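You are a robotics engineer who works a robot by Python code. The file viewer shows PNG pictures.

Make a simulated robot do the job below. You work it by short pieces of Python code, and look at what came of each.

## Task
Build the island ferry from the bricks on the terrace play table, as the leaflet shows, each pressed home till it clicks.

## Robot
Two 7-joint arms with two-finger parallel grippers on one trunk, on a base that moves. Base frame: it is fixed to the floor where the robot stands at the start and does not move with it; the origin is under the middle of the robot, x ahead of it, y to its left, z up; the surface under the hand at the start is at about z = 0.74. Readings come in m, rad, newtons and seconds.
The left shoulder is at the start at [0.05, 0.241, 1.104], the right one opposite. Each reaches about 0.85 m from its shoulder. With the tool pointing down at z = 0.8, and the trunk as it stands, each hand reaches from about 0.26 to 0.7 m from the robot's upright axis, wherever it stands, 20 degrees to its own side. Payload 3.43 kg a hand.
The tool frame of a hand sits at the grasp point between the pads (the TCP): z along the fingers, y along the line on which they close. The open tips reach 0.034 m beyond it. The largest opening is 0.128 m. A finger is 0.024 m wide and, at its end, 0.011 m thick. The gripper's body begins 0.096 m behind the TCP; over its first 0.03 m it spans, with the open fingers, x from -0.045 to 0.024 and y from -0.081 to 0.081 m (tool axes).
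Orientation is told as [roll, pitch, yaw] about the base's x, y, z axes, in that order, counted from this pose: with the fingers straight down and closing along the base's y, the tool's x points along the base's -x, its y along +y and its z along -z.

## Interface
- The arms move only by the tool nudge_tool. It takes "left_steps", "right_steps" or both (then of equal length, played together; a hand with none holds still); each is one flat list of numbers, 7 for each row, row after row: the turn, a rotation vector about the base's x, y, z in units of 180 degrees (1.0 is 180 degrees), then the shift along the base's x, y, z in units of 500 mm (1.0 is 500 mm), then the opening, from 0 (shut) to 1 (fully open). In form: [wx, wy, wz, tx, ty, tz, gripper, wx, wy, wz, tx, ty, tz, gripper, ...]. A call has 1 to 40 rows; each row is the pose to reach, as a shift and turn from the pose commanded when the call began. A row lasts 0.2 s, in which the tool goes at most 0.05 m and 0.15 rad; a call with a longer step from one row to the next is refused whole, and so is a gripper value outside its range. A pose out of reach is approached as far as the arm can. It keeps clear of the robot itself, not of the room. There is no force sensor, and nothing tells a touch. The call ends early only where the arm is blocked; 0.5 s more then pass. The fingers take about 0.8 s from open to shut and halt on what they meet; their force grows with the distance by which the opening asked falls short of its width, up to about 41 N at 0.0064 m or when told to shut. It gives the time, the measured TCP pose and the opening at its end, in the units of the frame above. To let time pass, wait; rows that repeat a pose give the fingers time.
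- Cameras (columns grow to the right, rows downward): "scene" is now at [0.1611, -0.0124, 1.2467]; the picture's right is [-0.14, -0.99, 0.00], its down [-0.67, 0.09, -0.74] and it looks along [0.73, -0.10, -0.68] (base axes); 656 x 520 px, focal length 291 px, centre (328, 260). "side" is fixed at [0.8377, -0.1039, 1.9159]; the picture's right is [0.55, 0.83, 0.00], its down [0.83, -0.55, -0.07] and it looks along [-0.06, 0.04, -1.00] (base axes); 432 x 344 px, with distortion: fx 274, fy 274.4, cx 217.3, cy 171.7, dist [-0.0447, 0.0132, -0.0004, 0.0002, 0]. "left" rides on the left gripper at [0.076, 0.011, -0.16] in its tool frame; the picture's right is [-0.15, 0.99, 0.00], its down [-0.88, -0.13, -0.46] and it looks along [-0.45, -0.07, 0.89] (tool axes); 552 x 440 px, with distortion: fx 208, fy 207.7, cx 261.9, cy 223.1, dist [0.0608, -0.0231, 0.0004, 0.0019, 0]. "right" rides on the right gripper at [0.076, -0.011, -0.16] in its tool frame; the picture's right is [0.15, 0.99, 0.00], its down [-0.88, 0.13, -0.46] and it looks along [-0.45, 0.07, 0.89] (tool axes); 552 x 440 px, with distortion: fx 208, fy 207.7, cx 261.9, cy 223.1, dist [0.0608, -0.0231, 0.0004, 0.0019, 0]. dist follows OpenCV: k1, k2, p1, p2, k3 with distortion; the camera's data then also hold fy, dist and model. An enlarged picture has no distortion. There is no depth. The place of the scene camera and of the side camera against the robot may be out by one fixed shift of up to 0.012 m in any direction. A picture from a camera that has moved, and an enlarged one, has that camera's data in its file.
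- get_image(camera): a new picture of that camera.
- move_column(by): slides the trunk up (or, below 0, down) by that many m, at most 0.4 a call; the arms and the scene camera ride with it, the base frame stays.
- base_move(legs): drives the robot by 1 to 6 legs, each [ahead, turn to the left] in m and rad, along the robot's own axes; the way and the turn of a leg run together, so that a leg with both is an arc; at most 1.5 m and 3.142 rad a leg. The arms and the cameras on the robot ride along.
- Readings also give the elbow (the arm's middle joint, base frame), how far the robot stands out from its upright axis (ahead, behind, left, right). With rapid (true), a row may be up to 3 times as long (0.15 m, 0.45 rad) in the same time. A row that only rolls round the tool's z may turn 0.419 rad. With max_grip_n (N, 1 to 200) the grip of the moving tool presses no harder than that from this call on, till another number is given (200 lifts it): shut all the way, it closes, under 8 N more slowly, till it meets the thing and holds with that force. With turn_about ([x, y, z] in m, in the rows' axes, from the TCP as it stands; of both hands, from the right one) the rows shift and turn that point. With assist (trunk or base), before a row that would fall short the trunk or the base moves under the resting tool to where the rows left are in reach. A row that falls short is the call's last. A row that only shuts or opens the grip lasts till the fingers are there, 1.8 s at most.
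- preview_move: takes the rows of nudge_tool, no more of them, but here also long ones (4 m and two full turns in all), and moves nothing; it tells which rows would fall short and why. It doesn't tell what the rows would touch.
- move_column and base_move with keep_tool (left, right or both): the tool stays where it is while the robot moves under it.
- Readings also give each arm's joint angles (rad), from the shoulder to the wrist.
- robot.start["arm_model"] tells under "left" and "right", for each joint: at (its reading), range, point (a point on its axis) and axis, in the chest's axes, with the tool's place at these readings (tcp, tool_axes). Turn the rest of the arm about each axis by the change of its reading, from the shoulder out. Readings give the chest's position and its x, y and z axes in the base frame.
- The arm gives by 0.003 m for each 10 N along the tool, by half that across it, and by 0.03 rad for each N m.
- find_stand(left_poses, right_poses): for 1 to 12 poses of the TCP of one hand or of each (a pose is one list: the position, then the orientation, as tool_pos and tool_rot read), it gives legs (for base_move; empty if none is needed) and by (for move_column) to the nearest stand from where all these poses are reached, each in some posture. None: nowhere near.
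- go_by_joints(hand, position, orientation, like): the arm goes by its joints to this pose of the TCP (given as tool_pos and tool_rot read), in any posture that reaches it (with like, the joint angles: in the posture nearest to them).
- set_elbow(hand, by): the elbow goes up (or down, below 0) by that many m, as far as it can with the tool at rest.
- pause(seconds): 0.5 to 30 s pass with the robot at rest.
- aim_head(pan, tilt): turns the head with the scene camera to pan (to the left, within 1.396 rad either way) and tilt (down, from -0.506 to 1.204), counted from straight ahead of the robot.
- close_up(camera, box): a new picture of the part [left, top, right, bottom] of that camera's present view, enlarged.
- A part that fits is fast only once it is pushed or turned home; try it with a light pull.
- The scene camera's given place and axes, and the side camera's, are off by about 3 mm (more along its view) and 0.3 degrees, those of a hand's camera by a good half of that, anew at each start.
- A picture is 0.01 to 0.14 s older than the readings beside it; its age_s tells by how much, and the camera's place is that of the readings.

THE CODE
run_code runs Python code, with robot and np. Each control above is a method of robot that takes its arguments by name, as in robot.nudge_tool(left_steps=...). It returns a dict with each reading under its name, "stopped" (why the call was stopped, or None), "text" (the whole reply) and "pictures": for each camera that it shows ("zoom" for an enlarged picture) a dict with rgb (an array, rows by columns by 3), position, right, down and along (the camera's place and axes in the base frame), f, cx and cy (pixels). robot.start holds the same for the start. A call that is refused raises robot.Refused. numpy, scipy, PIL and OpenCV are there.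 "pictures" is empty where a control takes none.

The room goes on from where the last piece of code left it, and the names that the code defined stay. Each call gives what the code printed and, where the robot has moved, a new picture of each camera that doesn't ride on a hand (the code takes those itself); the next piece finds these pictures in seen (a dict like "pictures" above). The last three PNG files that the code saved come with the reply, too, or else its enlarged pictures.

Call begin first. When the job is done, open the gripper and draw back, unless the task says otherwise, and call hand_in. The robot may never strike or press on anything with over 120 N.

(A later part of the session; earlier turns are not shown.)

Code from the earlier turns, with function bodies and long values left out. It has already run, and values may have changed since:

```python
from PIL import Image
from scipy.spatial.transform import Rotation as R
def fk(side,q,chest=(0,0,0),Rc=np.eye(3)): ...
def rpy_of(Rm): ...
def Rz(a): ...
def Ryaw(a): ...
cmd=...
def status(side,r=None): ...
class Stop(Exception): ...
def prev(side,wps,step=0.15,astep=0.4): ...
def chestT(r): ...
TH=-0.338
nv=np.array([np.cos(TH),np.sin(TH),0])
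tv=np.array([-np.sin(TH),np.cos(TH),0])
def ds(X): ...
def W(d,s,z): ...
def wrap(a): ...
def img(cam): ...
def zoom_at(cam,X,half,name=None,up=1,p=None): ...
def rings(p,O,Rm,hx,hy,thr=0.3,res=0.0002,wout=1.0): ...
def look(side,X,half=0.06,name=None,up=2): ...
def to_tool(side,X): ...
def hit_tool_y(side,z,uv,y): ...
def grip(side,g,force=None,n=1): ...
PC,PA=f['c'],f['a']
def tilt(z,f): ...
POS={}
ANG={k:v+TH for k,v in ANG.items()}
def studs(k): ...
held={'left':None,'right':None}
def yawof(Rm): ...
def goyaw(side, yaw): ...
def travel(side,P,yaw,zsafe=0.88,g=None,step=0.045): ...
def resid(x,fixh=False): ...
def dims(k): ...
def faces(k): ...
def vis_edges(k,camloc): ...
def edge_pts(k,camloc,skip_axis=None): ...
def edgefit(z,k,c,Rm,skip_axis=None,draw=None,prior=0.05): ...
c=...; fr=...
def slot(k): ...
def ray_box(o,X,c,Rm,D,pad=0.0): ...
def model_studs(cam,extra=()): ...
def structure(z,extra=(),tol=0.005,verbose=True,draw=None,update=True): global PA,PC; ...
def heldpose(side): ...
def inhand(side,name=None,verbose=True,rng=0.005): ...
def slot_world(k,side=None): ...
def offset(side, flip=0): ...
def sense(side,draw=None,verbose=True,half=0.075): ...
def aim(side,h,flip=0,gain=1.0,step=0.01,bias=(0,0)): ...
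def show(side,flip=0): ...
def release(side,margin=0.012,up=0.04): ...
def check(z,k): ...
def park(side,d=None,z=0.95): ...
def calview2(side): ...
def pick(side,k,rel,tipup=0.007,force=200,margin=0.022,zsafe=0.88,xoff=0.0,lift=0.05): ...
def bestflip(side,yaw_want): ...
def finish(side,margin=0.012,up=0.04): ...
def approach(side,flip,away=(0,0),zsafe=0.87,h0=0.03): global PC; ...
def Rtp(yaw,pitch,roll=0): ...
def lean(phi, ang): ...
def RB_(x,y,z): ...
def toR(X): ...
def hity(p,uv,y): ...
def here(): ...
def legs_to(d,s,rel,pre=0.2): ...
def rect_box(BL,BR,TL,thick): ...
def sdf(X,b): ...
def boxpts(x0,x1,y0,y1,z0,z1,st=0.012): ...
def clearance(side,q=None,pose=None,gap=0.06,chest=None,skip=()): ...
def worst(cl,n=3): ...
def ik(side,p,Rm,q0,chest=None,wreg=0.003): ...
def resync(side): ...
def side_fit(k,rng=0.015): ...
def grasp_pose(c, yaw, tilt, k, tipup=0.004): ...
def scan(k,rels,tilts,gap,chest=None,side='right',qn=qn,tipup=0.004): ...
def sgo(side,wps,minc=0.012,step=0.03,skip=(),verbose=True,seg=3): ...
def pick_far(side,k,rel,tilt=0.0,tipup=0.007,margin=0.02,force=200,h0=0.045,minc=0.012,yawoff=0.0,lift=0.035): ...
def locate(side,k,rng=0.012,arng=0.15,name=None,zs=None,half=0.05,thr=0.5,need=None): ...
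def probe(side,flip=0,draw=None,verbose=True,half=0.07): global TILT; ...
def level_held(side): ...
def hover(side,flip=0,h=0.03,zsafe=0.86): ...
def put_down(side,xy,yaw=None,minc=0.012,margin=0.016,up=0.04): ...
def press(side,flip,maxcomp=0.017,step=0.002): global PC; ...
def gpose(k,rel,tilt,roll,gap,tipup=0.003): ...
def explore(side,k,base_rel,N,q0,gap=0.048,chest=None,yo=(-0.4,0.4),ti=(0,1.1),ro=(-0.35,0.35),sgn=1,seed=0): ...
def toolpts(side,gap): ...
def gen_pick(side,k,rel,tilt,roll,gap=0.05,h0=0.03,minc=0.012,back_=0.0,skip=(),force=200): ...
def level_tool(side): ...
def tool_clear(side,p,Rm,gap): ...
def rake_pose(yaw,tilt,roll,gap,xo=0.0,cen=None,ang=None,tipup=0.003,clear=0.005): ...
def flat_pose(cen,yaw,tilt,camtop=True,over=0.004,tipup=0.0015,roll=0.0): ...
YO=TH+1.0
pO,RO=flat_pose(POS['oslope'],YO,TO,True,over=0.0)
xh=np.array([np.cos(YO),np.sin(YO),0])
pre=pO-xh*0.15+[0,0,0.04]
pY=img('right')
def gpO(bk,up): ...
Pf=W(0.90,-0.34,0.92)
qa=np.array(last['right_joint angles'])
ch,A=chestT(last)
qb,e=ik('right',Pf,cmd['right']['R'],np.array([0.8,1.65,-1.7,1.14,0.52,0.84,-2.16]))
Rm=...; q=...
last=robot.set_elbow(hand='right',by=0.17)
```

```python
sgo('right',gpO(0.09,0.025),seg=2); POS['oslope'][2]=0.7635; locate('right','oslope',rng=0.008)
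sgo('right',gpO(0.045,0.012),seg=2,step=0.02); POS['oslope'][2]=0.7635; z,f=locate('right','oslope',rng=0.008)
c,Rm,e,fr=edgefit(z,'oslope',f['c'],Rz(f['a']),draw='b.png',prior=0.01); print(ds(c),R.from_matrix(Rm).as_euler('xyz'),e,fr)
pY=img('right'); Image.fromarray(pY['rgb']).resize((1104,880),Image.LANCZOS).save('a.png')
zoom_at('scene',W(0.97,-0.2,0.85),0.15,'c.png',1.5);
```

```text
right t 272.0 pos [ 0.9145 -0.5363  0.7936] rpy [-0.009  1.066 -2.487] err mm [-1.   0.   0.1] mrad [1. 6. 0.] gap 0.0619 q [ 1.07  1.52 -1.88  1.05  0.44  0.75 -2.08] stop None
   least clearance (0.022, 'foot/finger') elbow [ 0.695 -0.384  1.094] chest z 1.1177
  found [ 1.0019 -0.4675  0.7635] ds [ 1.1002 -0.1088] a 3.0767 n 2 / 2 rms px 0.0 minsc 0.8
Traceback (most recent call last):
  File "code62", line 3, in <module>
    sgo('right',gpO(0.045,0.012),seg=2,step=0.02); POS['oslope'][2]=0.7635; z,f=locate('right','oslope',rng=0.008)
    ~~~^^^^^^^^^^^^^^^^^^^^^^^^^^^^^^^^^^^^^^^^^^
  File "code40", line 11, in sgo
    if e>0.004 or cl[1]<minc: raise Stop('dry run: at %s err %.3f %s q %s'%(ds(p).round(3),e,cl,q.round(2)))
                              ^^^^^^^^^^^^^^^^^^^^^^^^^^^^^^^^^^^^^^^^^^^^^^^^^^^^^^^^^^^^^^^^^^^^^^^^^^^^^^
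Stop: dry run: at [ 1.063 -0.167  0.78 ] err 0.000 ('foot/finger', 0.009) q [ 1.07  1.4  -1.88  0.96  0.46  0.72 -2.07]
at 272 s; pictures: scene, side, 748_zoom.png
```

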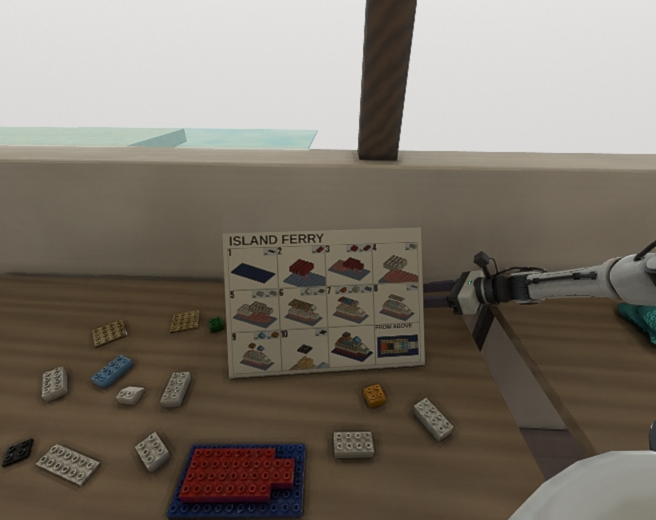

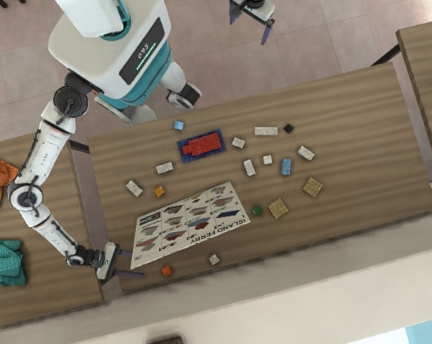

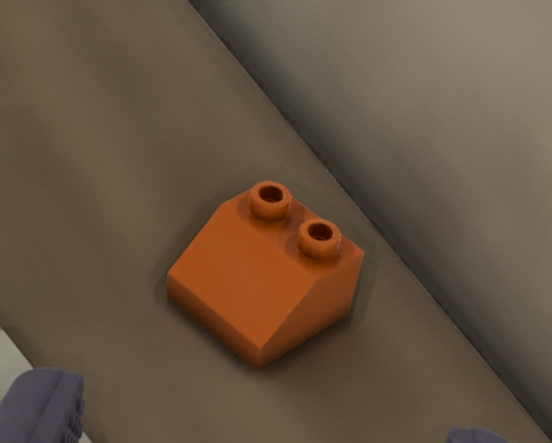

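```python
sgo('right',gpO(0.04,0.02),seg=2,step=0.02); POS['oslope'][2]=0.7635; z,f=locate('right','oslope',rng=0.008)
for SLIP in (0.0034,0.0045,0.0055,0.0064):
    c,Rm,e,fr=edgefit(z,'oslope',f['c'],Rz(f['a']),prior=0.01); print(SLIP,ds(c),R.from_matrix(Rm).as_euler('xyz'),e,fr)
sgo('right',gpO(0.012,0.012),seg=2,step=0.015,minc=0.008); POS['oslope'][2]=0.7635; z,f=locate('right','oslope',rng=0.008,name='b.png')
pY=img('right'); Image.fromarray(pY['rgb']).resize((1104,880),Image.LANCZOS).save('a.png')
zoom_at('scene',W(0.97,-0.2,0.85),0.15,'c.png',1.5);
```

```text
right t 273.6 pos [ 0.9503 -0.5065  0.7893] rpy [-0.009  1.065 -2.487] err mm [-1.3  0.1  0.8] mrad [0. 7. 0.] gap 0.0619 q [ 1.09  1.41 -1.85  0.99  0.39  0.7  -2.01] stop None
   least clearance (0.018, 'foot/finger') elbow [ 0.713 -0.363  1.082] chest z 1.1177
  found [ 1.0025 -0.4673  0.7629] ds [ 1.1008 -0.1084] a 3.0752 n 2 / 2 rms px 0.05 minsc 0.81
0.0034 [ 1.1013 -0.1078  0.7626] [0.0011 0.0063 3.0732] 0.4695367550764846 0.5093632958801498
0.0045 [ 1.1013 -0.1078  0.7626] [0.0027 0.0071 3.0702] 0.5206723426538964 0.4681647940074906
0.0055 [ 1.1013 -0.1079  0.7629] [ 0.0014 -0.0001  3.0708] 0.39063219578521824 0.5318352059925093
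0.0064 [ 1.1015 -0.1078  0.7627] [-0.0008 -0.0071  3.0751] 0.26934279459051735 0.6951672862453532
right t 274.4 pos [ 0.9735 -0.4901  0.7807] rpy [-0.01   1.065 -2.487] err mm [-0.9 -0.9  0.2] mrad [1. 7. 1.] gap 0.0619 q [ 1.08  1.32 -1.84  0.89  0.38  0.7  -1.98] stop None
   least clearance (0.019, 'foot/finger') elbow [ 0.725 -0.339  1.07 ] chest z 1.1177
  found [ 1.0023 -0.4675  0.763 ] ds [ 1.1006 -0.1086] a 3.0779 n 2 / 2 rms px 0.04 minsc 0.79
at 274 s; pictures: scene, side, b.png, a.png, c.png
```

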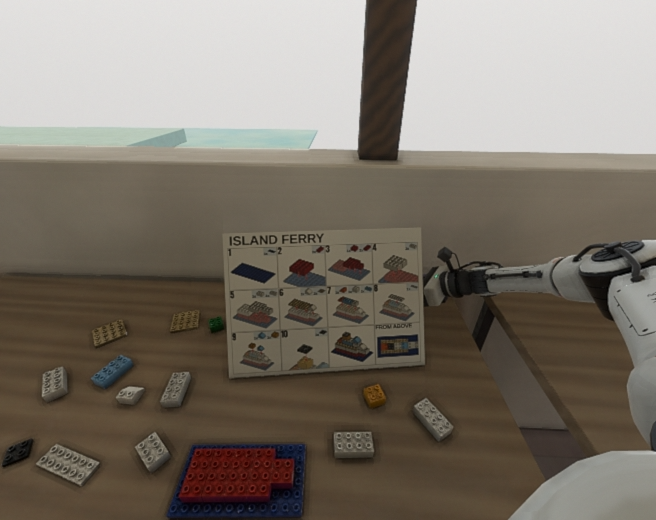

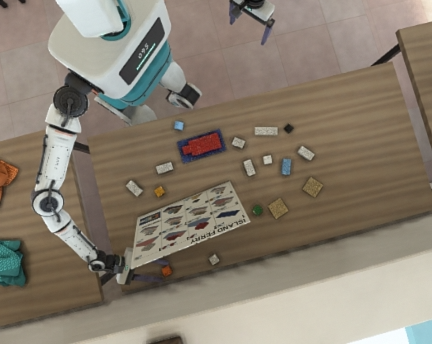

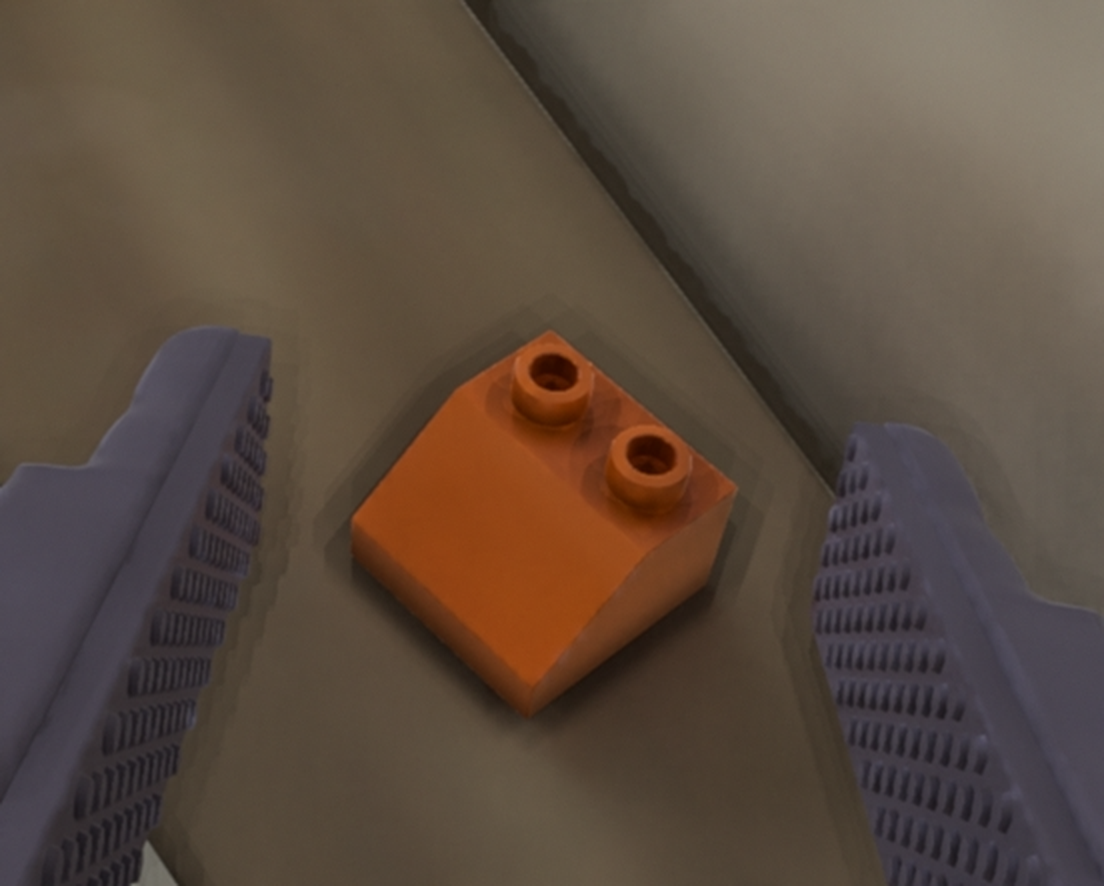

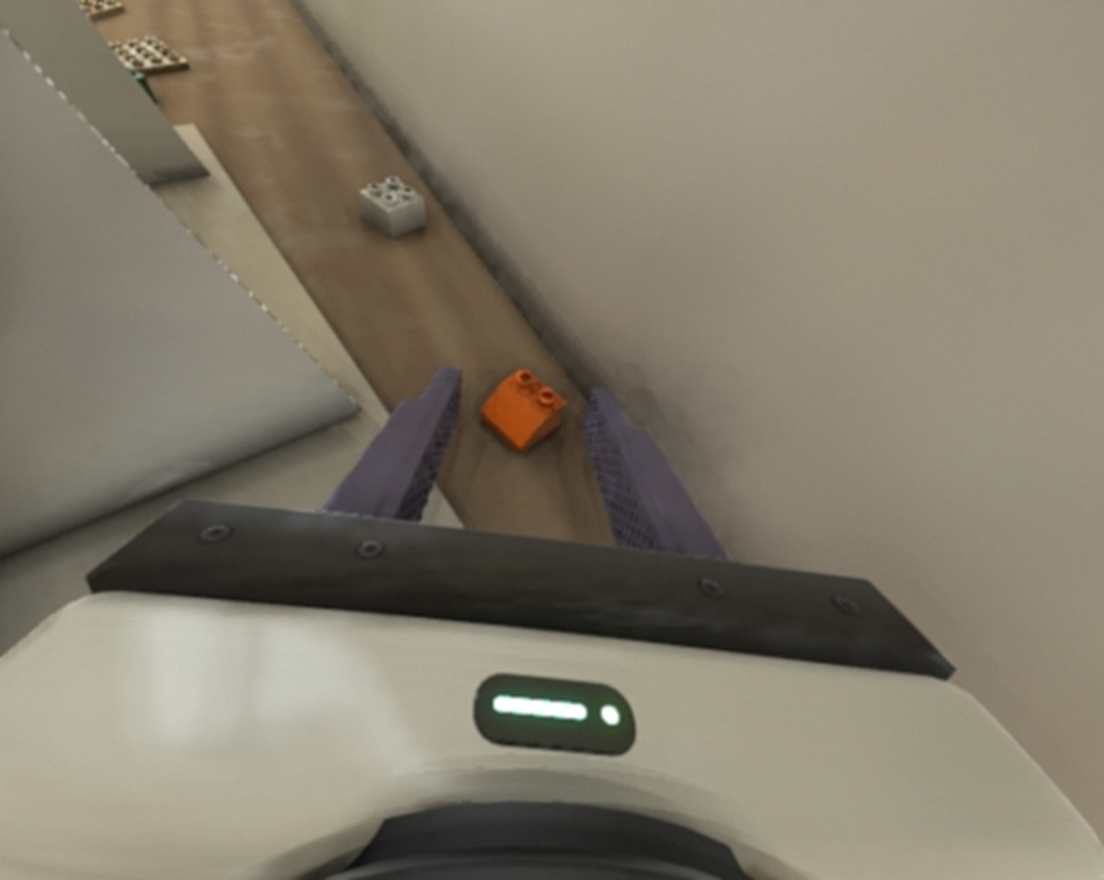

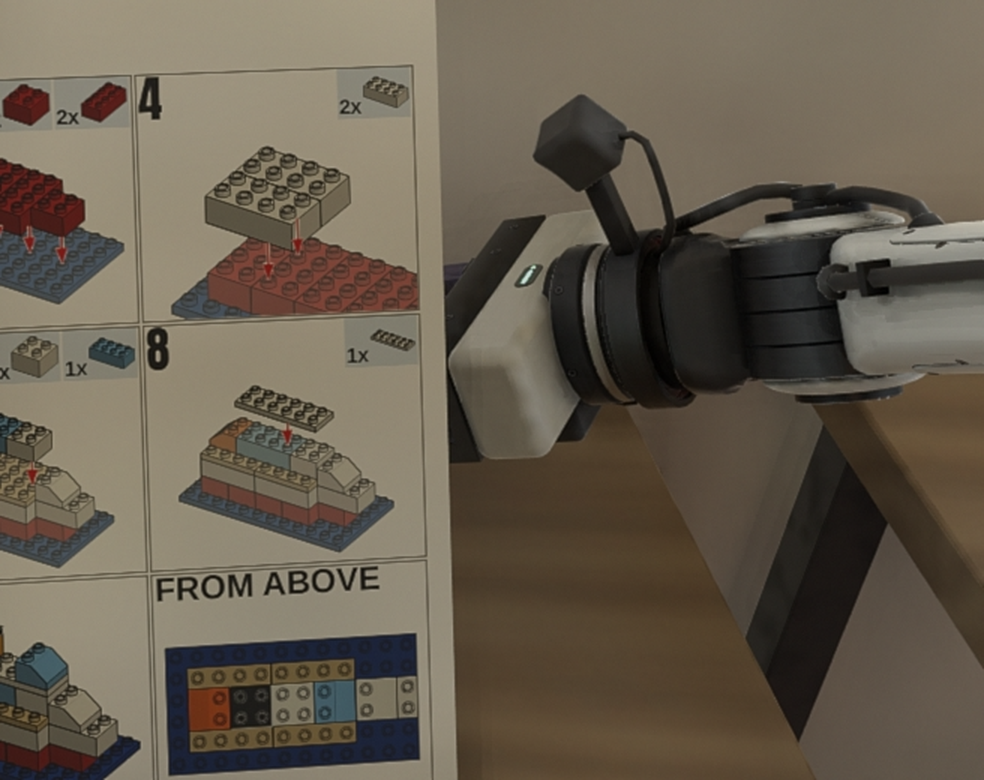

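```python
SLIP=0.0064
sgo('right',gpO(-0.001,0.0008),seg=2,step=0.008,minc=0.008); POS['oslope'][2]=0.7632; z,f=locate('right','oslope',rng=0.008)
held['right']=dict(k='oslope',c=to_tool('right',POS['oslope'])[0],a=0,w=0.045,Rt=cmd['right']['R'].T@Rz(ANG['oslope']))
print(held['right']['c'])
grip('right',0.0,15); print(last['right_finger_gap'])
look('right',POS['oslope'],0.05,'a.png')
sgo('right',dict(p=cmd['right']['p']+[0,0,0.008]),step=0.004,minc=0.008)
def inhand6(side,name=None):
    h=held[side]; cw,Rw=heldpose(side); z=look(side,cw,0.045); k=h['k']
    X,sc,im,Sm=rings(z,cw,Rw,0.025,0.025,thr=0.4); L=studs(k)@Rw.T+cw
    D=np.linalg.norm(X[:,None]-L[None],axis=2); sh=np.mean([X[D[:,j].argmin()]-L[j] for j in range(len(L)) if D[:,j].min()<0.007],axis=0)
    ce,Re=cw+sh,Rw
    for i in range(3): ce,Re,e,fr=edgefit(z,k,ce,Re,draw=name,prior=0.1)
    h['c']=to_tool(side,ce)[0]; h['Rt']=cmd[side]['R'].T@Re
    print('  held',(h['c']*1000).round(1),'world rpy',R.from_matrix(Re).as_euler('xyz').round(3),round(e,2),round(fr,2))
inhand6('right','b.png')
```

```text
right t 275.8 pos [ 0.9834 -0.4817  0.769 ] rpy [-0.009  1.068 -2.487] err mm [-1.1 -0.3 -0.3] mrad [2. 4. 0.] gap 0.0619 q [ 1.05  1.26 -1.83  0.82  0.4   0.71 -1.99] stop None
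   least clearance (0.013, 'foot/finger') elbow [ 0.731 -0.325  1.058] chest z 1.1177
  found [ 1.0035 -0.467   0.7628] ds [ 1.1016 -0.1079] a 3.0763 n 2 / 2 rms px 0.03 minsc 0.81
[0.0058 0.0003 0.024 ]
0.0442
right t 278.8 pos [ 0.9838 -0.4819  0.7769] rpy [-0.006  1.067 -2.485] err mm [-0.7 -0.5 -0.4] mrad [ 0.  4. -0.] gap 0.0442 q [ 1.07  1.29 -1.83  0.86  0.38  0.69 -1.97] stop None
   least clearance (0.022, 'foot/finger') elbow [ 0.73  -0.33   1.063] chest z 1.1176
  held [ 5.7 -0.1 23.7] world rpy [0.    0.012 3.076] 0.32 0.61
at 279 s; pictures: scene, side, a.png, b.png
```

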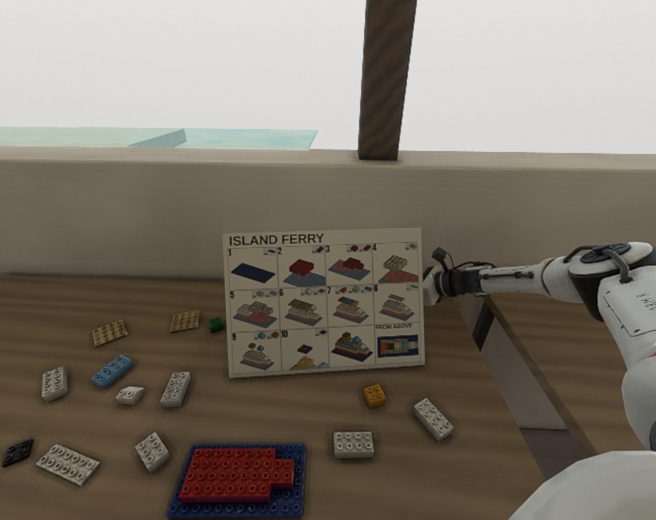

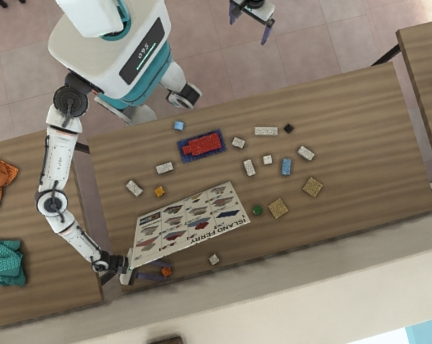

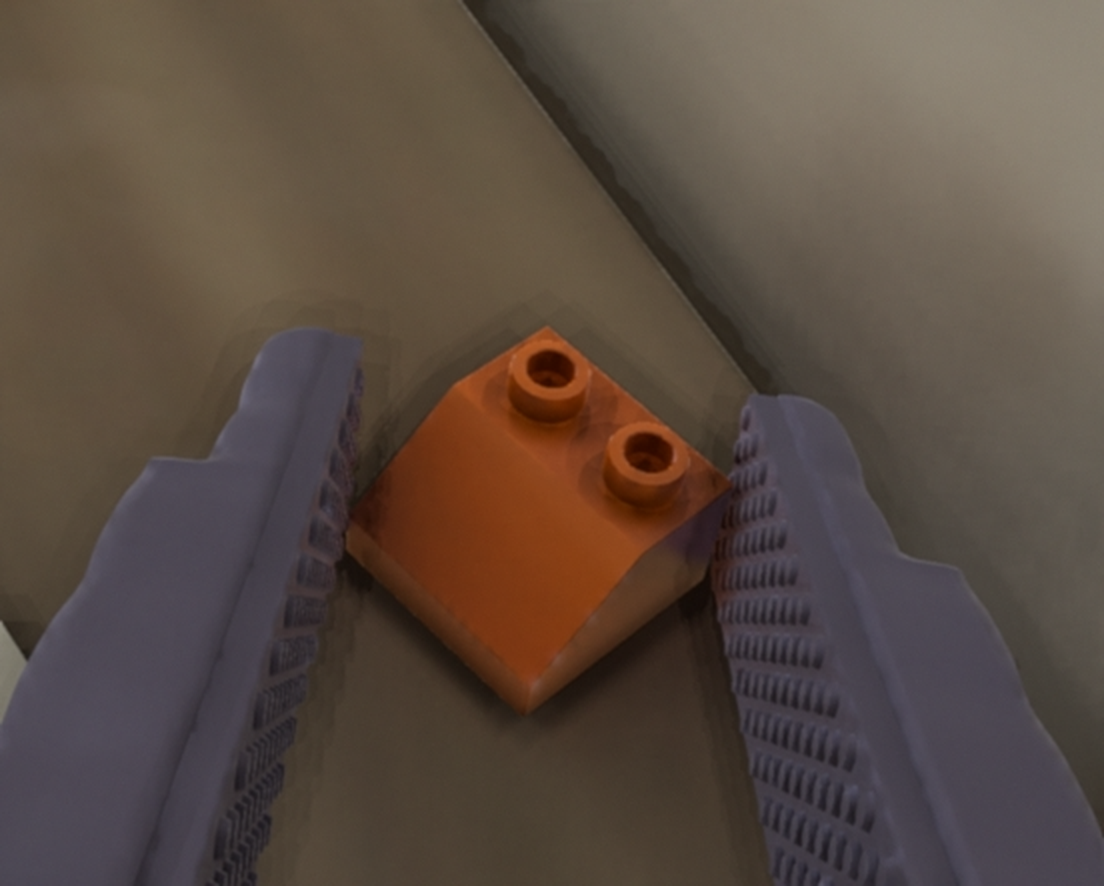

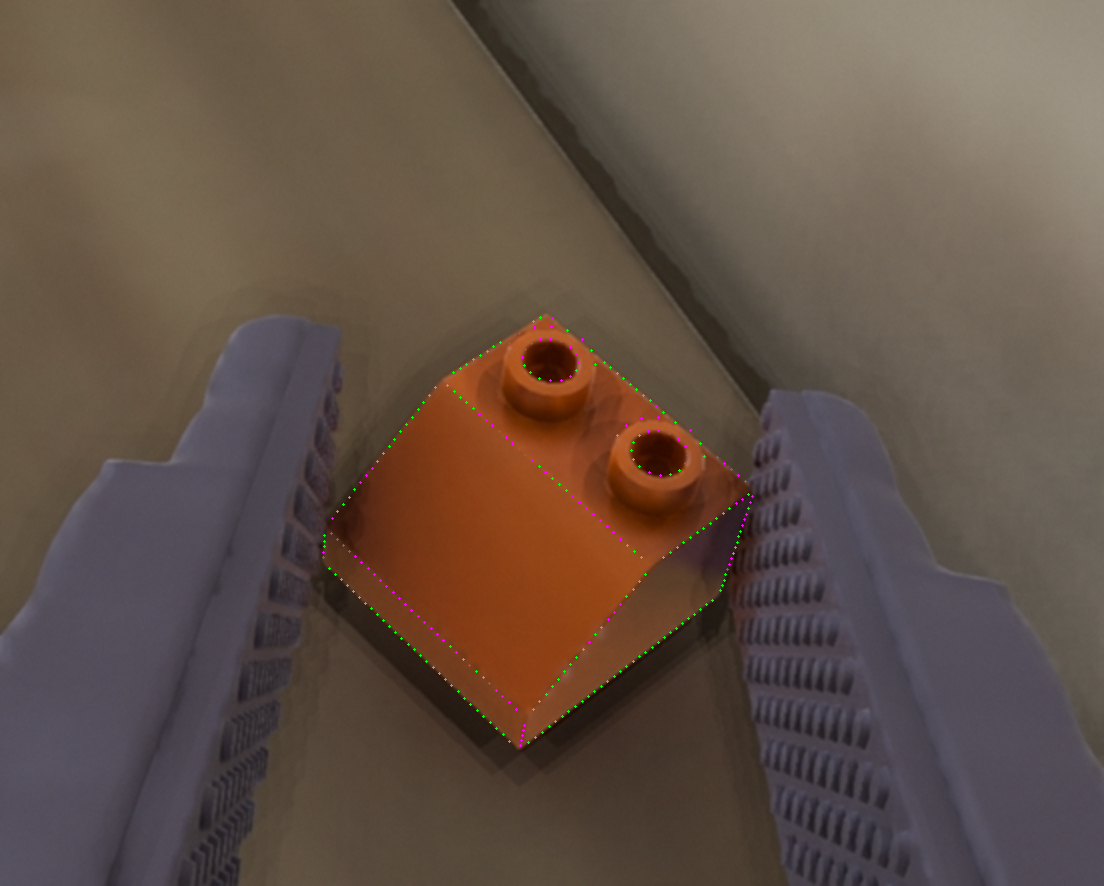

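```python
c=cmd['right']
sgo('right',[dict(p=c['p']+[0,0,0.012]),dict(p=c['p']+[0,0,0.012]-xh*0.14)],step=0.025,seg=3)
inhand6('right')
sgo('right',dict(p=W(0.98,-0.275,cmd['right']['p'][2]),R=Rz(-0.45)@cmd['right']['R']),seg=3)
inhand6('right')
put_down('right',ds(heldpose('right')[0])[0]*nv[:2]-0.26*tv[:2],margin=0.018,up=0.04)
print(ds(POS['oslope']),wrap(ANG['oslope']-TH))
```

```text
right t 281.6 pos [ 0.8752 -0.5681  0.7902] rpy [-0.007  1.065 -2.486] err mm [ 1.2 -0.6  0.9] mrad [-0.  6. -0.] gap 0.0442 q [ 0.91  1.59 -1.84  1.08  0.55  0.84 -2.19] stop None
   least clearance (0.018, 'foot/finger') elbow [ 0.682 -0.399  1.105] chest z 1.1176
  held [ 5.3  0.1 24.6] world rpy [-0.    -0.001  3.078] 0.42 0.61
right t 283.5 pos [ 0.8335 -0.5841  0.7888] rpy [ 0.001  1.068 -2.927] err mm [ 0.1  0.3 -0.5] mrad [-1.  2.  2.] gap 0.0442 q [ 1.19  1.87 -2.07  1.63  1.37  0.38 -2.93] stop None
   least clearance (0.053, 'table/body') elbow [ 0.617 -0.446  1.131] chest z 1.1115
  held [ 5.3  0.1 24.9] world rpy [-0.001 -0.003  2.631] 0.36 0.67
right t 284.9 pos [ 0.8331 -0.5831  0.7722] rpy [ 0.029  1.056 -2.905] err mm [-1.  -0.9  2.5] mrad [-17.  11.  -1.] gap 0.0442 q [ 1.2   1.82 -2.12  1.61  1.45  0.4  -3.  ] stop None
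   least clearance (0.037, 'table/body') elbow [ 0.629 -0.442  1.127] chest z 1.1116
  found [ 0.8581 -0.5783  0.7635] ds [ 1.0013 -0.2611] a 2.6228 n 2 / 2 rms px 0.0 minsc 0.79
[ 1.0013 -0.2611  0.7635] 2.9608468160172787
at 287 s; pictures: scene, side, 779_zoom.png, 784_zoom.png, 790_zoom.png
```

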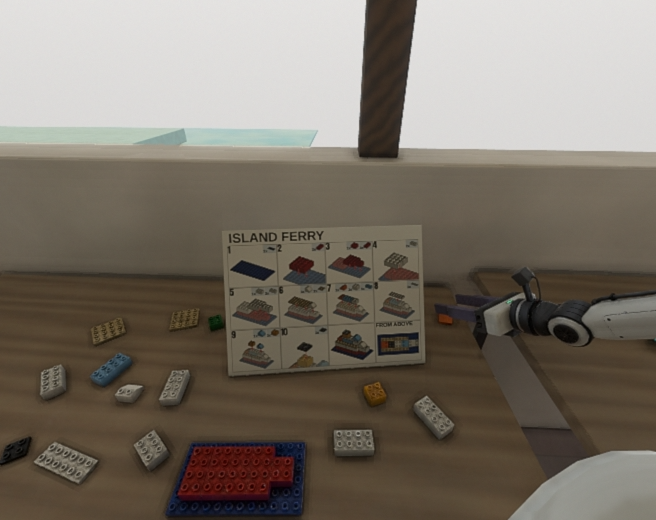

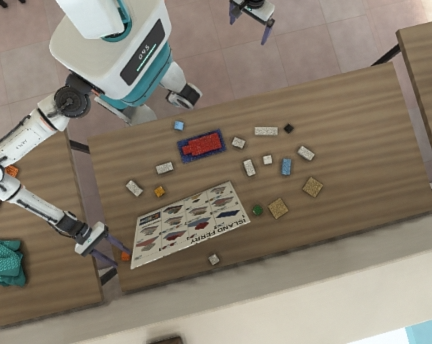

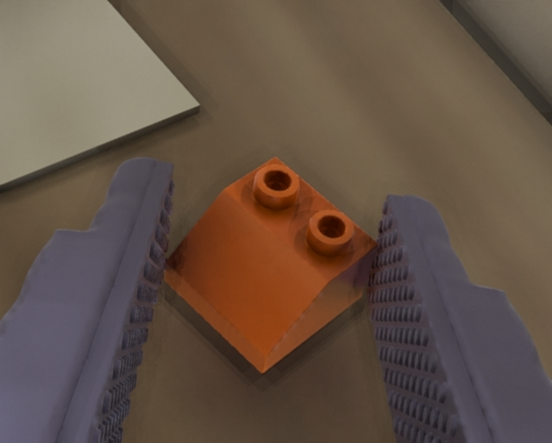

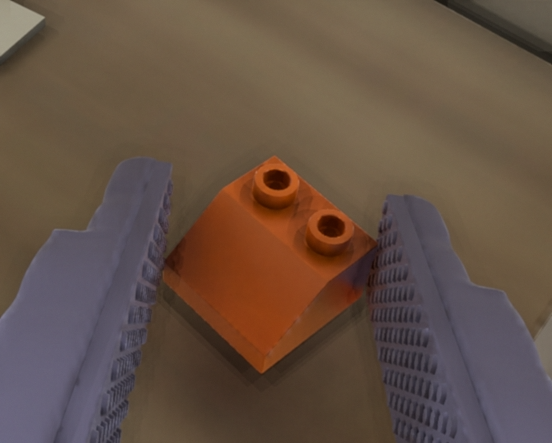

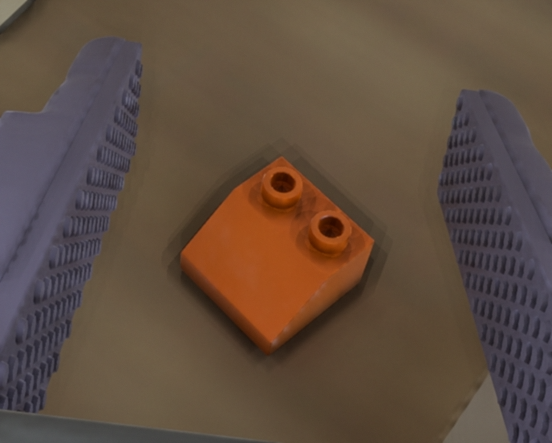

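```python
sgo('right',[dict(p=W(0.96,-0.29,0.85),R=RO)],seg=3)
sgo('right',[dict(p=W(0.92,-0.31,0.87),R=lean(YO+0.3,0.5)@Ryaw(YO-np.pi)),dict(p=W(0.86,-0.31,0.87),R=Ryaw(YO-np.pi))],seg=3)
yw=ANG['oslope']-np.pi
sgo('right',[dict(p=W(0.86,-0.31,0.86),R=Ryaw(yw)),dict(p=W(0.98,-0.30,0.825))],seg=6,step=0.04)
```

```text
right t 288.4 pos [ 0.8084 -0.5904  0.8523] rpy [-0.007  1.068 -2.486] err mm [-1.1  1.5  2.3] mrad [ 1.  4. -0.] gap 0.0627 q [ 0.71  1.9  -1.66  1.36  0.55  0.87 -2.21] stop None
   least clearance (0.07, 'leaflet/finger') elbow [ 0.628 -0.433  1.171] chest z 1.1115
right t 292.6 pos [ 0.7075 -0.5756  0.8706] rpy [ 0.    -0.004 -2.484] err mm [-1.   2.   0.6] mrad [-2.  3. -4.] gap 0.0627 q [-0.3   2.48 -0.92  1.78 -0.2   0.66 -1.16] stop None
   least clearance (0.083, 'leaflet/finger') elbow [ 0.663 -0.27   1.333] chest z 1.1115
right t 298.6 pos [ 0.8219 -0.608   0.8246] rpy [ 0.001  0.003 -0.515] err mm [-3.2 -0.  -0.4] mrad [2. 2. 4.] gap 0.0627 q [-0.46  1.86 -0.15  1.18 -1.05  1.14 -2.69] stop None
   least clearance (0.056, 'leaflet/body') elbow [ 0.706 -0.358  1.179] chest z 1.111
at 299 s; pictures: scene, side
```

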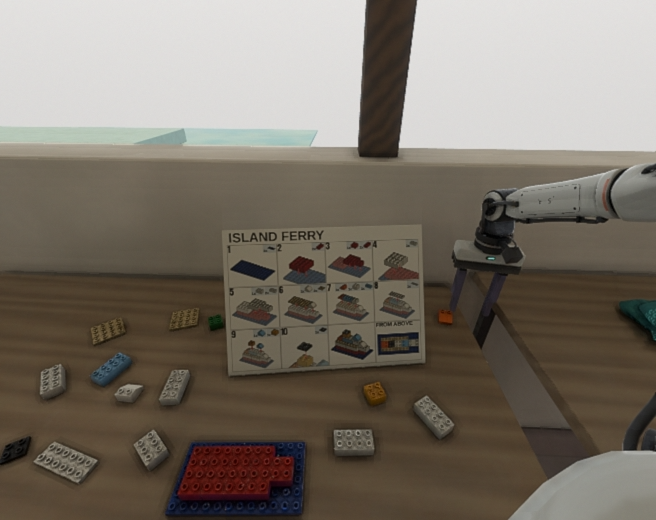

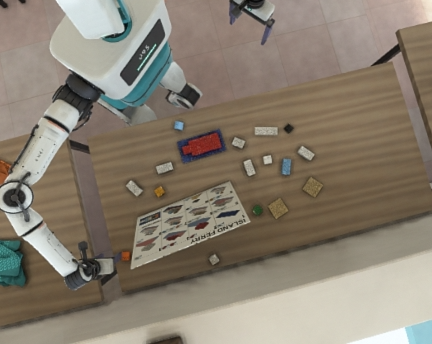

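```python
def by_joints(side,P,Rm,like,minc=0.04):
    global last
    qa=np.array(last[side+'_joint angles']); ch,A=chestT(last); qb,e=ik(side,P,Rm,np.array(like)); assert e<0.002
    cl=min(worst(clearance(side,qa+(qb-qa)*t,gap=0.128),1)[0][1] for t in np.linspace(0,1,15))
    zmin=min(fk(side,qa+(qb-qa)*t,ch,A)[0][2] for t in np.linspace(0,1,15)); print('joint path clearance',cl,'zmin',round(zmin,3),qb.round(2))
    if cl<minc or zmin<0.87: raise Stop('joint path')
    last=robot.go_by_joints(hand=side,position=[float(x) for x in P],orientation=[float(x) for x in rpy_of(Rm)],like=[float(x) for x in qb])
    cmd[side].update(p=np.array(P),R=Rm.copy()); status(side)
Pf=W(0.84,-0.33,0.93)
sgo('right',dict(p=Pf),seg=6,step=0.04)
by_joints('right',Pf,cmd['right']['R'],[1.7,1.9,-1.7,1.9,-1.6,1.5,-2.3])
sgo('right',[dict(p=W(0.86,-0.31,0.86)),dict(p=W(0.98,-0.30,0.825))],seg=6,step=0.04)
pick_far('right','oslope',np.pi,h0=0.036,lift=0.03,tipup=0.006)
```

```text
right t 300.0 pos [ 0.6821 -0.5891  0.9308] rpy [-0.001 -0.004 -0.516] err mm [-0.9  0.8  0.8] mrad [-3. -3.  3.] gap 0.0627 q [ 0.38  2.33 -0.97  1.82 -0.9   1.06 -2.67] stop None
   least clearance (0.145, 'leaflet/finger') elbow [ 0.577 -0.395  1.302] chest z 1.1109
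joint path clearance 0.115 zmin 0.916 [ 1.71  2.   -1.47  1.81 -1.57  1.8  -2.41]
right t 303.0 pos [ 0.6846 -0.5896  0.9295] rpy [ 0.    -0.001 -0.52 ] err mm [ 1.6  0.3 -0.5] mrad [-0. -1. -1.] gap 0.0627 q [ 1.56  2.01 -1.38  1.81 -1.52  1.75 -2.42] stop None
right t 304.7 pos [ 0.8255 -0.6084  0.8244] rpy [ 0.     0.006 -0.519] err mm [ 0.4 -0.4 -0.6] mrad [ 3.  5. -0.] gap 0.0627 q [ 1.43  1.54 -1.58  1.16 -1.51  1.43 -2.61] stop None
   least clearance (0.056, 'leaflet/body') elbow [ 0.697 -0.385  1.101] chest z 1.1047
right t 305.7 pos [ 0.856  -0.579   0.8159] rpy [-0.001  0.004 -0.521] err mm [-2.1 -0.7 -0.6] mrad [ 1.  4. -2.] gap 0.0539 q [ 1.42  1.42 -1.57  1.07 -1.52  1.43 -2.57] stop None
   least clearance (0.022, 'leaflet/body') elbow [ 0.719 -0.355  1.093] chest z 1.1047
  found [ 0.8578 -0.5769  0.7633] ds [ 1.0006 -0.2598] a 2.6214 n 2 / 2 rms px 0.02 minsc 0.76
  found [ 0.8567 -0.5781  0.7632] ds [ 1.     -0.2613] a 2.6198 n 2 / 2 rms px 0.01 minsc 0.71
  found [ 0.8573 -0.5784  0.7622] ds [ 1.0006 -0.2613] a 2.6201 n 2 / 2 rms px 0.07 minsc 0.71
  found [ 0.8578 -0.5778  0.7618] ds [ 1.0008 -0.2606] a 2.6181 n 2 / 2 rms px 0.03 minsc 0.73
gap 0.0302
right t 311.1 pos [ 0.8571 -0.5786  0.8102] rpy [-0.001  0.002 -0.519] err mm [-0.2 -0.2  1. ] mrad [0. 2. 2.] gap 0.0302 q [ 1.38  1.42 -1.56  1.08 -1.51  1.41 -2.57] stop None
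   least clearance (0.023, 'leaflet/body') elbow [ 0.719 -0.353  1.094] chest z 1.1047
  in hand mm [-0.77  0.07 18.1 ] ring [-1.03  0.09 18.99] a -3.1399 -3.1409 n 2 tilt(tool x,y) [-0.014 -0.008] fit 0.38 0.6
at 311 s; pictures: scene, side, c.png
```

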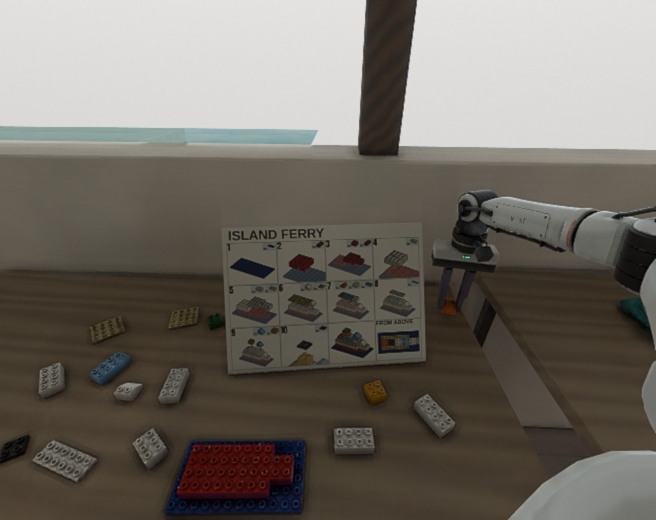

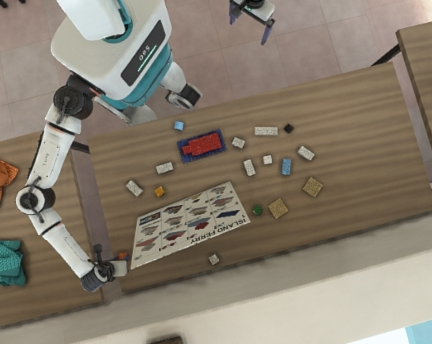

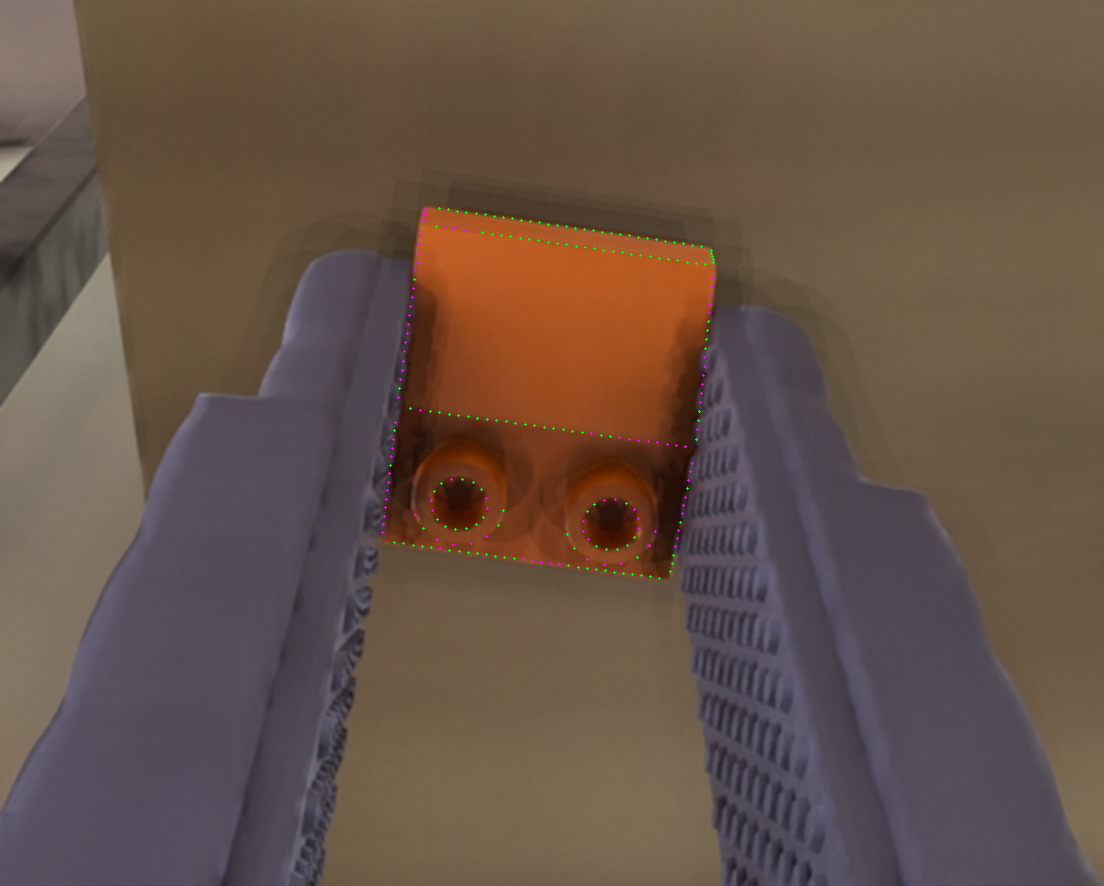

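```python
level_held('right')
sgo('right',[dict(p=W(0.98,-0.31,0.83)),dict(p=W(0.82,-0.29,0.86)),dict(p=W(0.77,-0.10,0.86),R=Ryaw(TH-1.0))],step=0.045,seg=6)
put_down('right',W(0.76,0.04,0)[:2],PA+np.pi)
print(ds(POS['w1']),wrap(ANG['w1']-TH))
pick('right','w1',np.pi/2,zsafe=0.86)
fl=bestflip('right',TH); approach('right',fl)
```

```text
right t 315.2 pos [ 0.6939 -0.3479  0.8605] rpy [ 0.001 -0.002 -1.336] err mm [0.6 1.8 0.5] mrad [-2. -1.  2.] gap 0.0302 q [ 1.42  1.56 -1.42  2.2  -1.58  1.57 -0.77] stop None
   least clearance (0.084, 'leaflet/finger') elbow [ 0.692 -0.388  1.099] chest z 1.0986
right t 318.7 pos [ 0.7297 -0.2137  0.78  ] rpy [-0.001  0.003 -1.855] err mm [-0.7 -0.2 -0.4] mrad [3. 0. 3.] gap 0.0302 q [ 1.3   1.06 -1.52  1.95 -1.77  1.44  0.02] stop None
   least clearance (0.043, 'foot/finger') elbow [ 0.765 -0.258  1.057] chest z 1.1041
  found [ 0.7303 -0.2126  0.7625] ds [0.7595 0.0416] a 1.2832 n 2 / 2 rms px 0.09 minsc 0.8
[ 0.6811 -0.014   0.7635] -1.5030495046318728
right t 323.6 pos [ 0.6372 -0.2387  0.8273] rpy [ 0.001  0.003 -0.266] err mm [-0.7  0.4 -1.2] mrad [2. 3. 4.] gap 0.0854 q [ 1.34  1.23 -1.48  2.35 -1.72  1.53 -1.36] stop None
  found [ 0.6384 -0.2401  0.7632] ds [ 0.6819 -0.0148] a -1.8492 n 8 / 8 rms px 0.07 minsc 0.86
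  found [ 0.6389 -0.2403  0.7625] ds [ 0.6825 -0.0148] a -1.8475 n 8 / 8 rms px 0.1 minsc 0.85
  found [ 0.639  -0.2406  0.7628] ds [ 0.6827 -0.0151] a -1.8459 n 8 / 8 rms px 0.16 minsc 0.85
  in hand mm [ 0.19 -0.31 16.9 ] ring [-0.2  -0.25 18.14] a -1.569 -1.569 n 8 tilt(tool x,y) [ 0.011 -0.001] fit 0.2 0.81
gap 0.0622
right t 327.7 pos [ 0.6385 -0.2397  0.8321] rpy [ 0.002  0.002 -0.275] err mm [-0.4  0.6  1.1] mrad [2. 1. 2.] gap 0.0622 q [ 1.32  1.24 -1.46  2.35 -1.71  1.54 -1.35] stop None
  in hand mm [-0.02 -0.01 17.24] ring [-0.41  0.04 18.51] a -1.5709 -1.5712 n 8 tilt(tool x,y) [ 0.008 -0.   ] fit 0.27 0.68
right t 330.1 pos [ 0.6771 -0.0156  0.835 ] rpy [ 0.     0.003 -0.287] err mm [ 1.5  0.8 -0.9] mrad [ 1.  3. -1.] gap 0.0622 q [ 1.46  0.45 -1.52  1.73 -1.67  1.59 -1.18] stop None
z 0.8359 rd 0.8350 | off [-0.89  2.82 27.69] yaw 0.0024 | hand [-0.4 -0.  18.4] | PCz 0.7514 n 28 e 0.18 tilt [5. 4.]
z 0.8352 rd 0.8342 | off [ 0.85 -0.62 27.79] yaw 0.0023 | hand [-0.4 -0.  18.5] | PCz 0.7505 n 29 e 0.19 tilt [4. 2.]
z 0.8335 rd 0.8327 | off [ 0.6   0.21 26.26] yaw 0.0030 | hand [-0.4 -0.  18.6] | PCz 0.7502 n 27 e 0.14 tilt [5. 3.]
z 0.8162 rd 0.8156 | off [-0.31 -0.24  8.35] yaw 0.0025 | hand [-0.4 -0.  18.6] | PCz 0.7509 n 26 e 0.18 tilt [5. 5.]
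z 0.8146 rd 0.8136 | off [-0.29 -0.29  6.84] yaw -0.0073 | hand [-0.4 -0.  18.6] | PCz 0.7508 n 23 e 0.16 tilt [4. 4.]
z 0.8140 rd 0.8137 | off [ 0.64 -0.47  6.56] yaw 0.0025 | hand [-0.4 -0.  18.6] | PCz 0.7504 n 26 e 0.22 tilt [8. 6.]
at 333 s; pictures: scene, side, c.png, a.png
```

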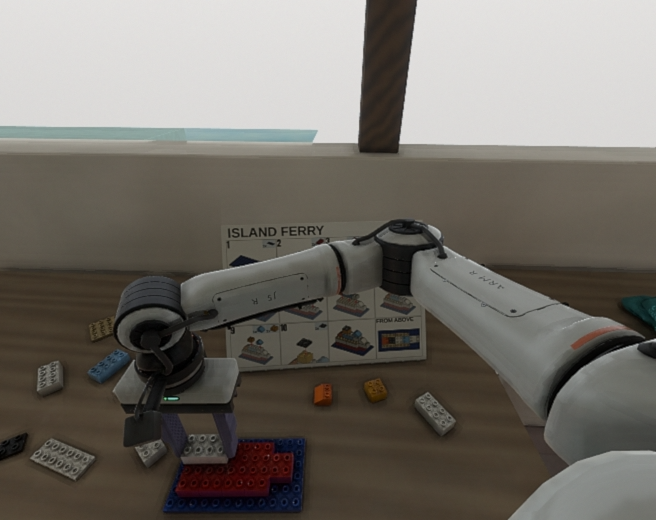

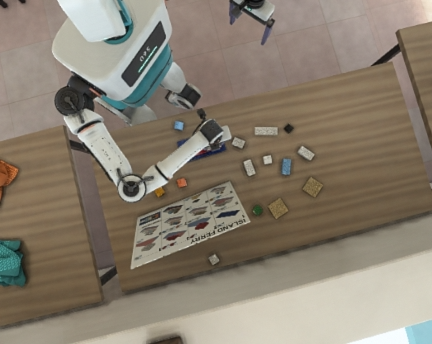

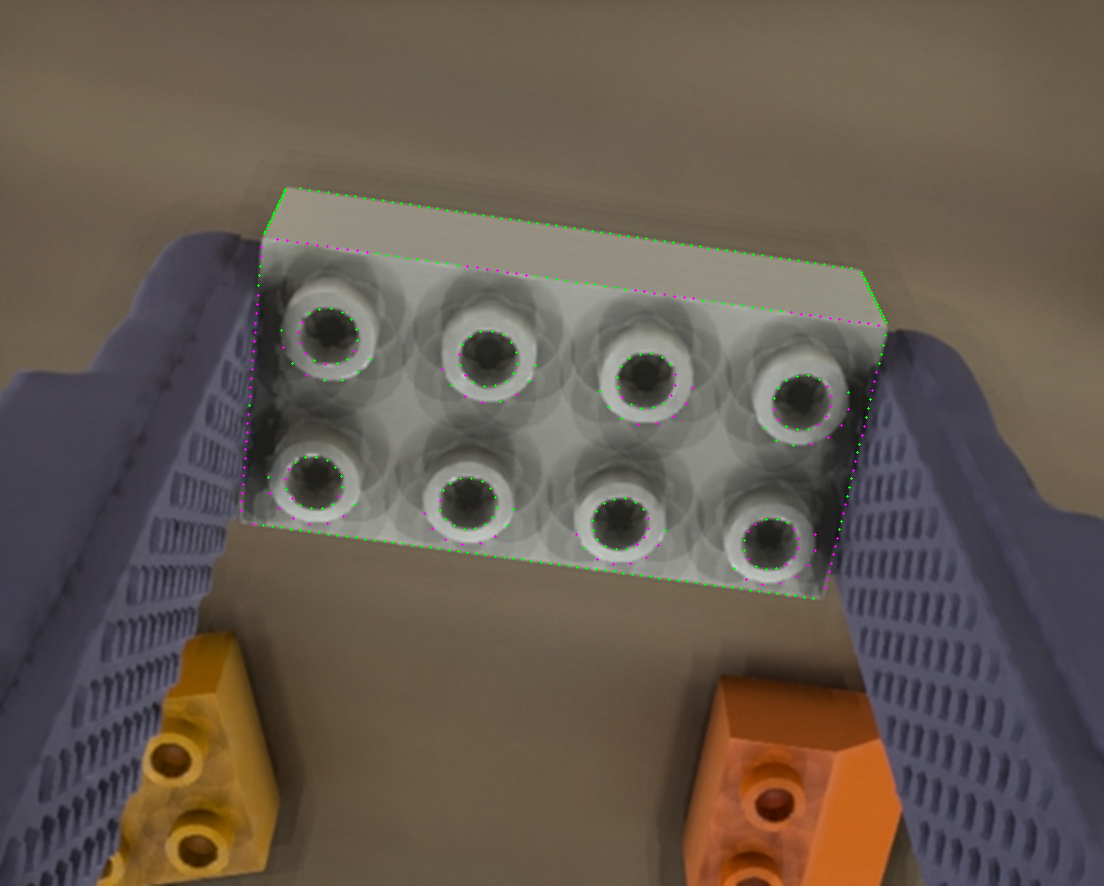

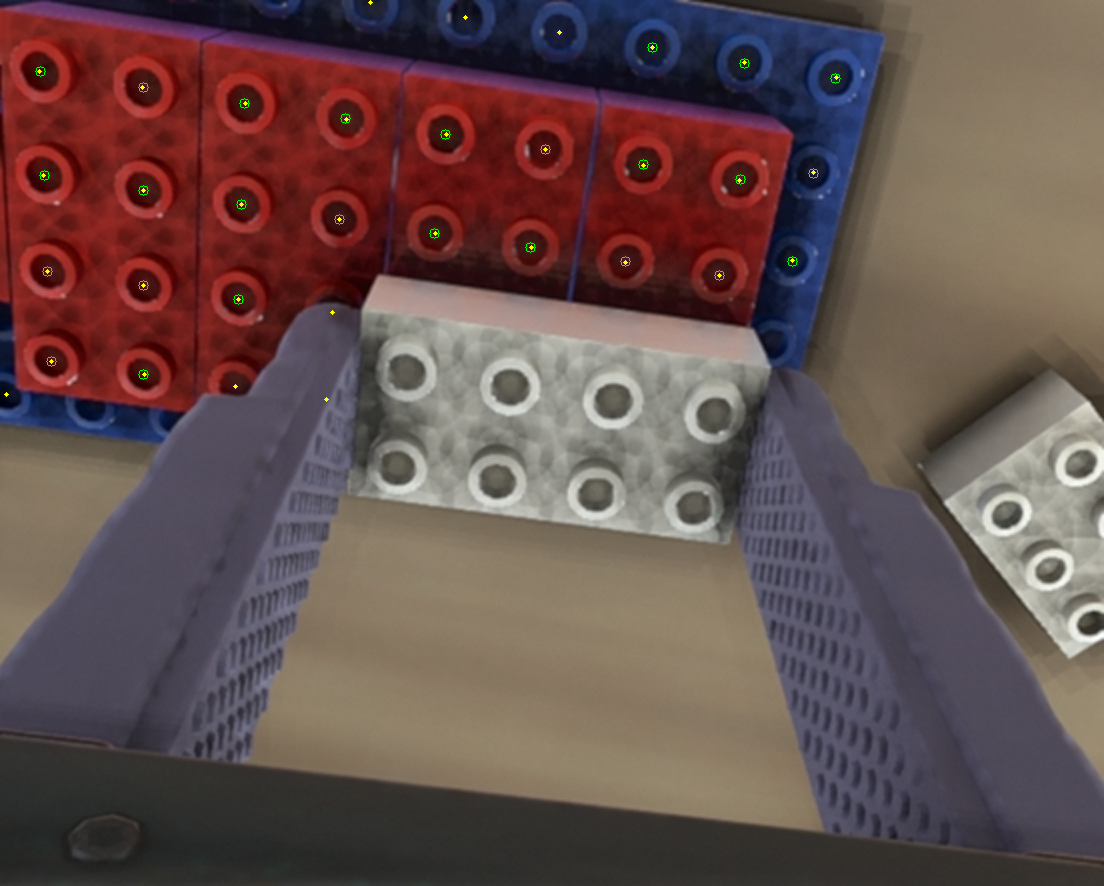

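```python
ok=press('right',fl)
assert ok
finish('right')
pick('right','w2',-np.pi/2,zsafe=0.87)
fl=bestflip('right',TH); approach('right',fl,away=(0,-0.8))
```

```text
z 0.8106 rd 0.8099 | off [ 0.86 -0.38  3.52] yaw 0.0019 | hand [-0.4 -0.  18.6] | PCz 0.7502 n 24 e 0.16 tilt [5. 3.]
  off centre: correcting
z 0.8106 rd 0.8106 | off [ 0.03 -0.36  3.47] yaw 0.0018 | hand [-0.4 -0.  18.6] | PCz 0.7502 n 24 e 0.17 tilt [5. 4.]
z 0.8086 rd 0.8106 | off [-0.18 -0.31  3.36] yaw 0.0016 | hand [-0.4 -0.  18.6] | PCz 0.7483 n 24 e 0.20 tilt [6. 5.]
z 0.8066 rd 0.8105 | off [-0.19 -0.3   3.25] yaw 0.0010 | hand [-0.4 -0.  18.6] | PCz 0.7464 n 24 e 0.19 tilt [4. 4.]
z 0.8046 rd 0.8105 | off [-0.2  -0.27  3.18] yaw 0.0011 | hand [-0.4 -0.  18.6] | PCz 0.7445 n 24 e 0.19 tilt [2. 4.]
z 0.8026 rd 0.8104 | off [-0.21 -0.2   2.98] yaw -0.0001 | hand [-0.4 -0.  18.6] | PCz 0.7427 n 24 e 0.20 tilt [-2.  4.]
z 0.8006 rd 0.8104 | off [-0.21 -0.18  2.9 ] yaw -0.0006 | hand [-0.4 -0.  18.6] | PCz 0.7407 n 24 e 0.21 tilt [-4.  4.]
z 0.7986 rd 0.8104 | off [-0.22 -0.16  2.85] yaw 0.0001 | hand [-0.5  0.  18.6] | PCz 0.7388 n 24 e 0.24 tilt [-7.  4.]
z 0.7966 rd 0.8103 | off [-0.21 -0.16  2.87] yaw 0.0007 | hand [-0.5 -0.  18.6] | PCz 0.7368 n 24 e 0.26 tilt [-8.  4.]
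z 0.7946 rd 0.8103 | off [-0.21 -0.15  2.81] yaw 0.0011 | hand [-0.4 -0.  18.6] | PCz 0.7348 n 24 e 0.28 tilt [-9.  5.]
z 0.7926 rd 0.8113 | off [-0.2  -0.13  2.75] yaw 0.0016 | hand [-0.5 -0.  18.6] | PCz 0.7329 n 24 e 0.30 tilt [-10.   6.]
clicked False comp mm 17.6
z 0.8097 rd 0.8087 | off [-0.    0.55 -0.98] yaw 0.0000 | hand [-0.4 -0.  18.6] | PCz 0.7537 n 22 e 0.15 tilt [-1.  2.]
Traceback (most recent call last):
  File "code69", line 3, in <module>
    assert ok
           ^^
AssertionError
at 339 s; pictures: scene, side, a.png
```

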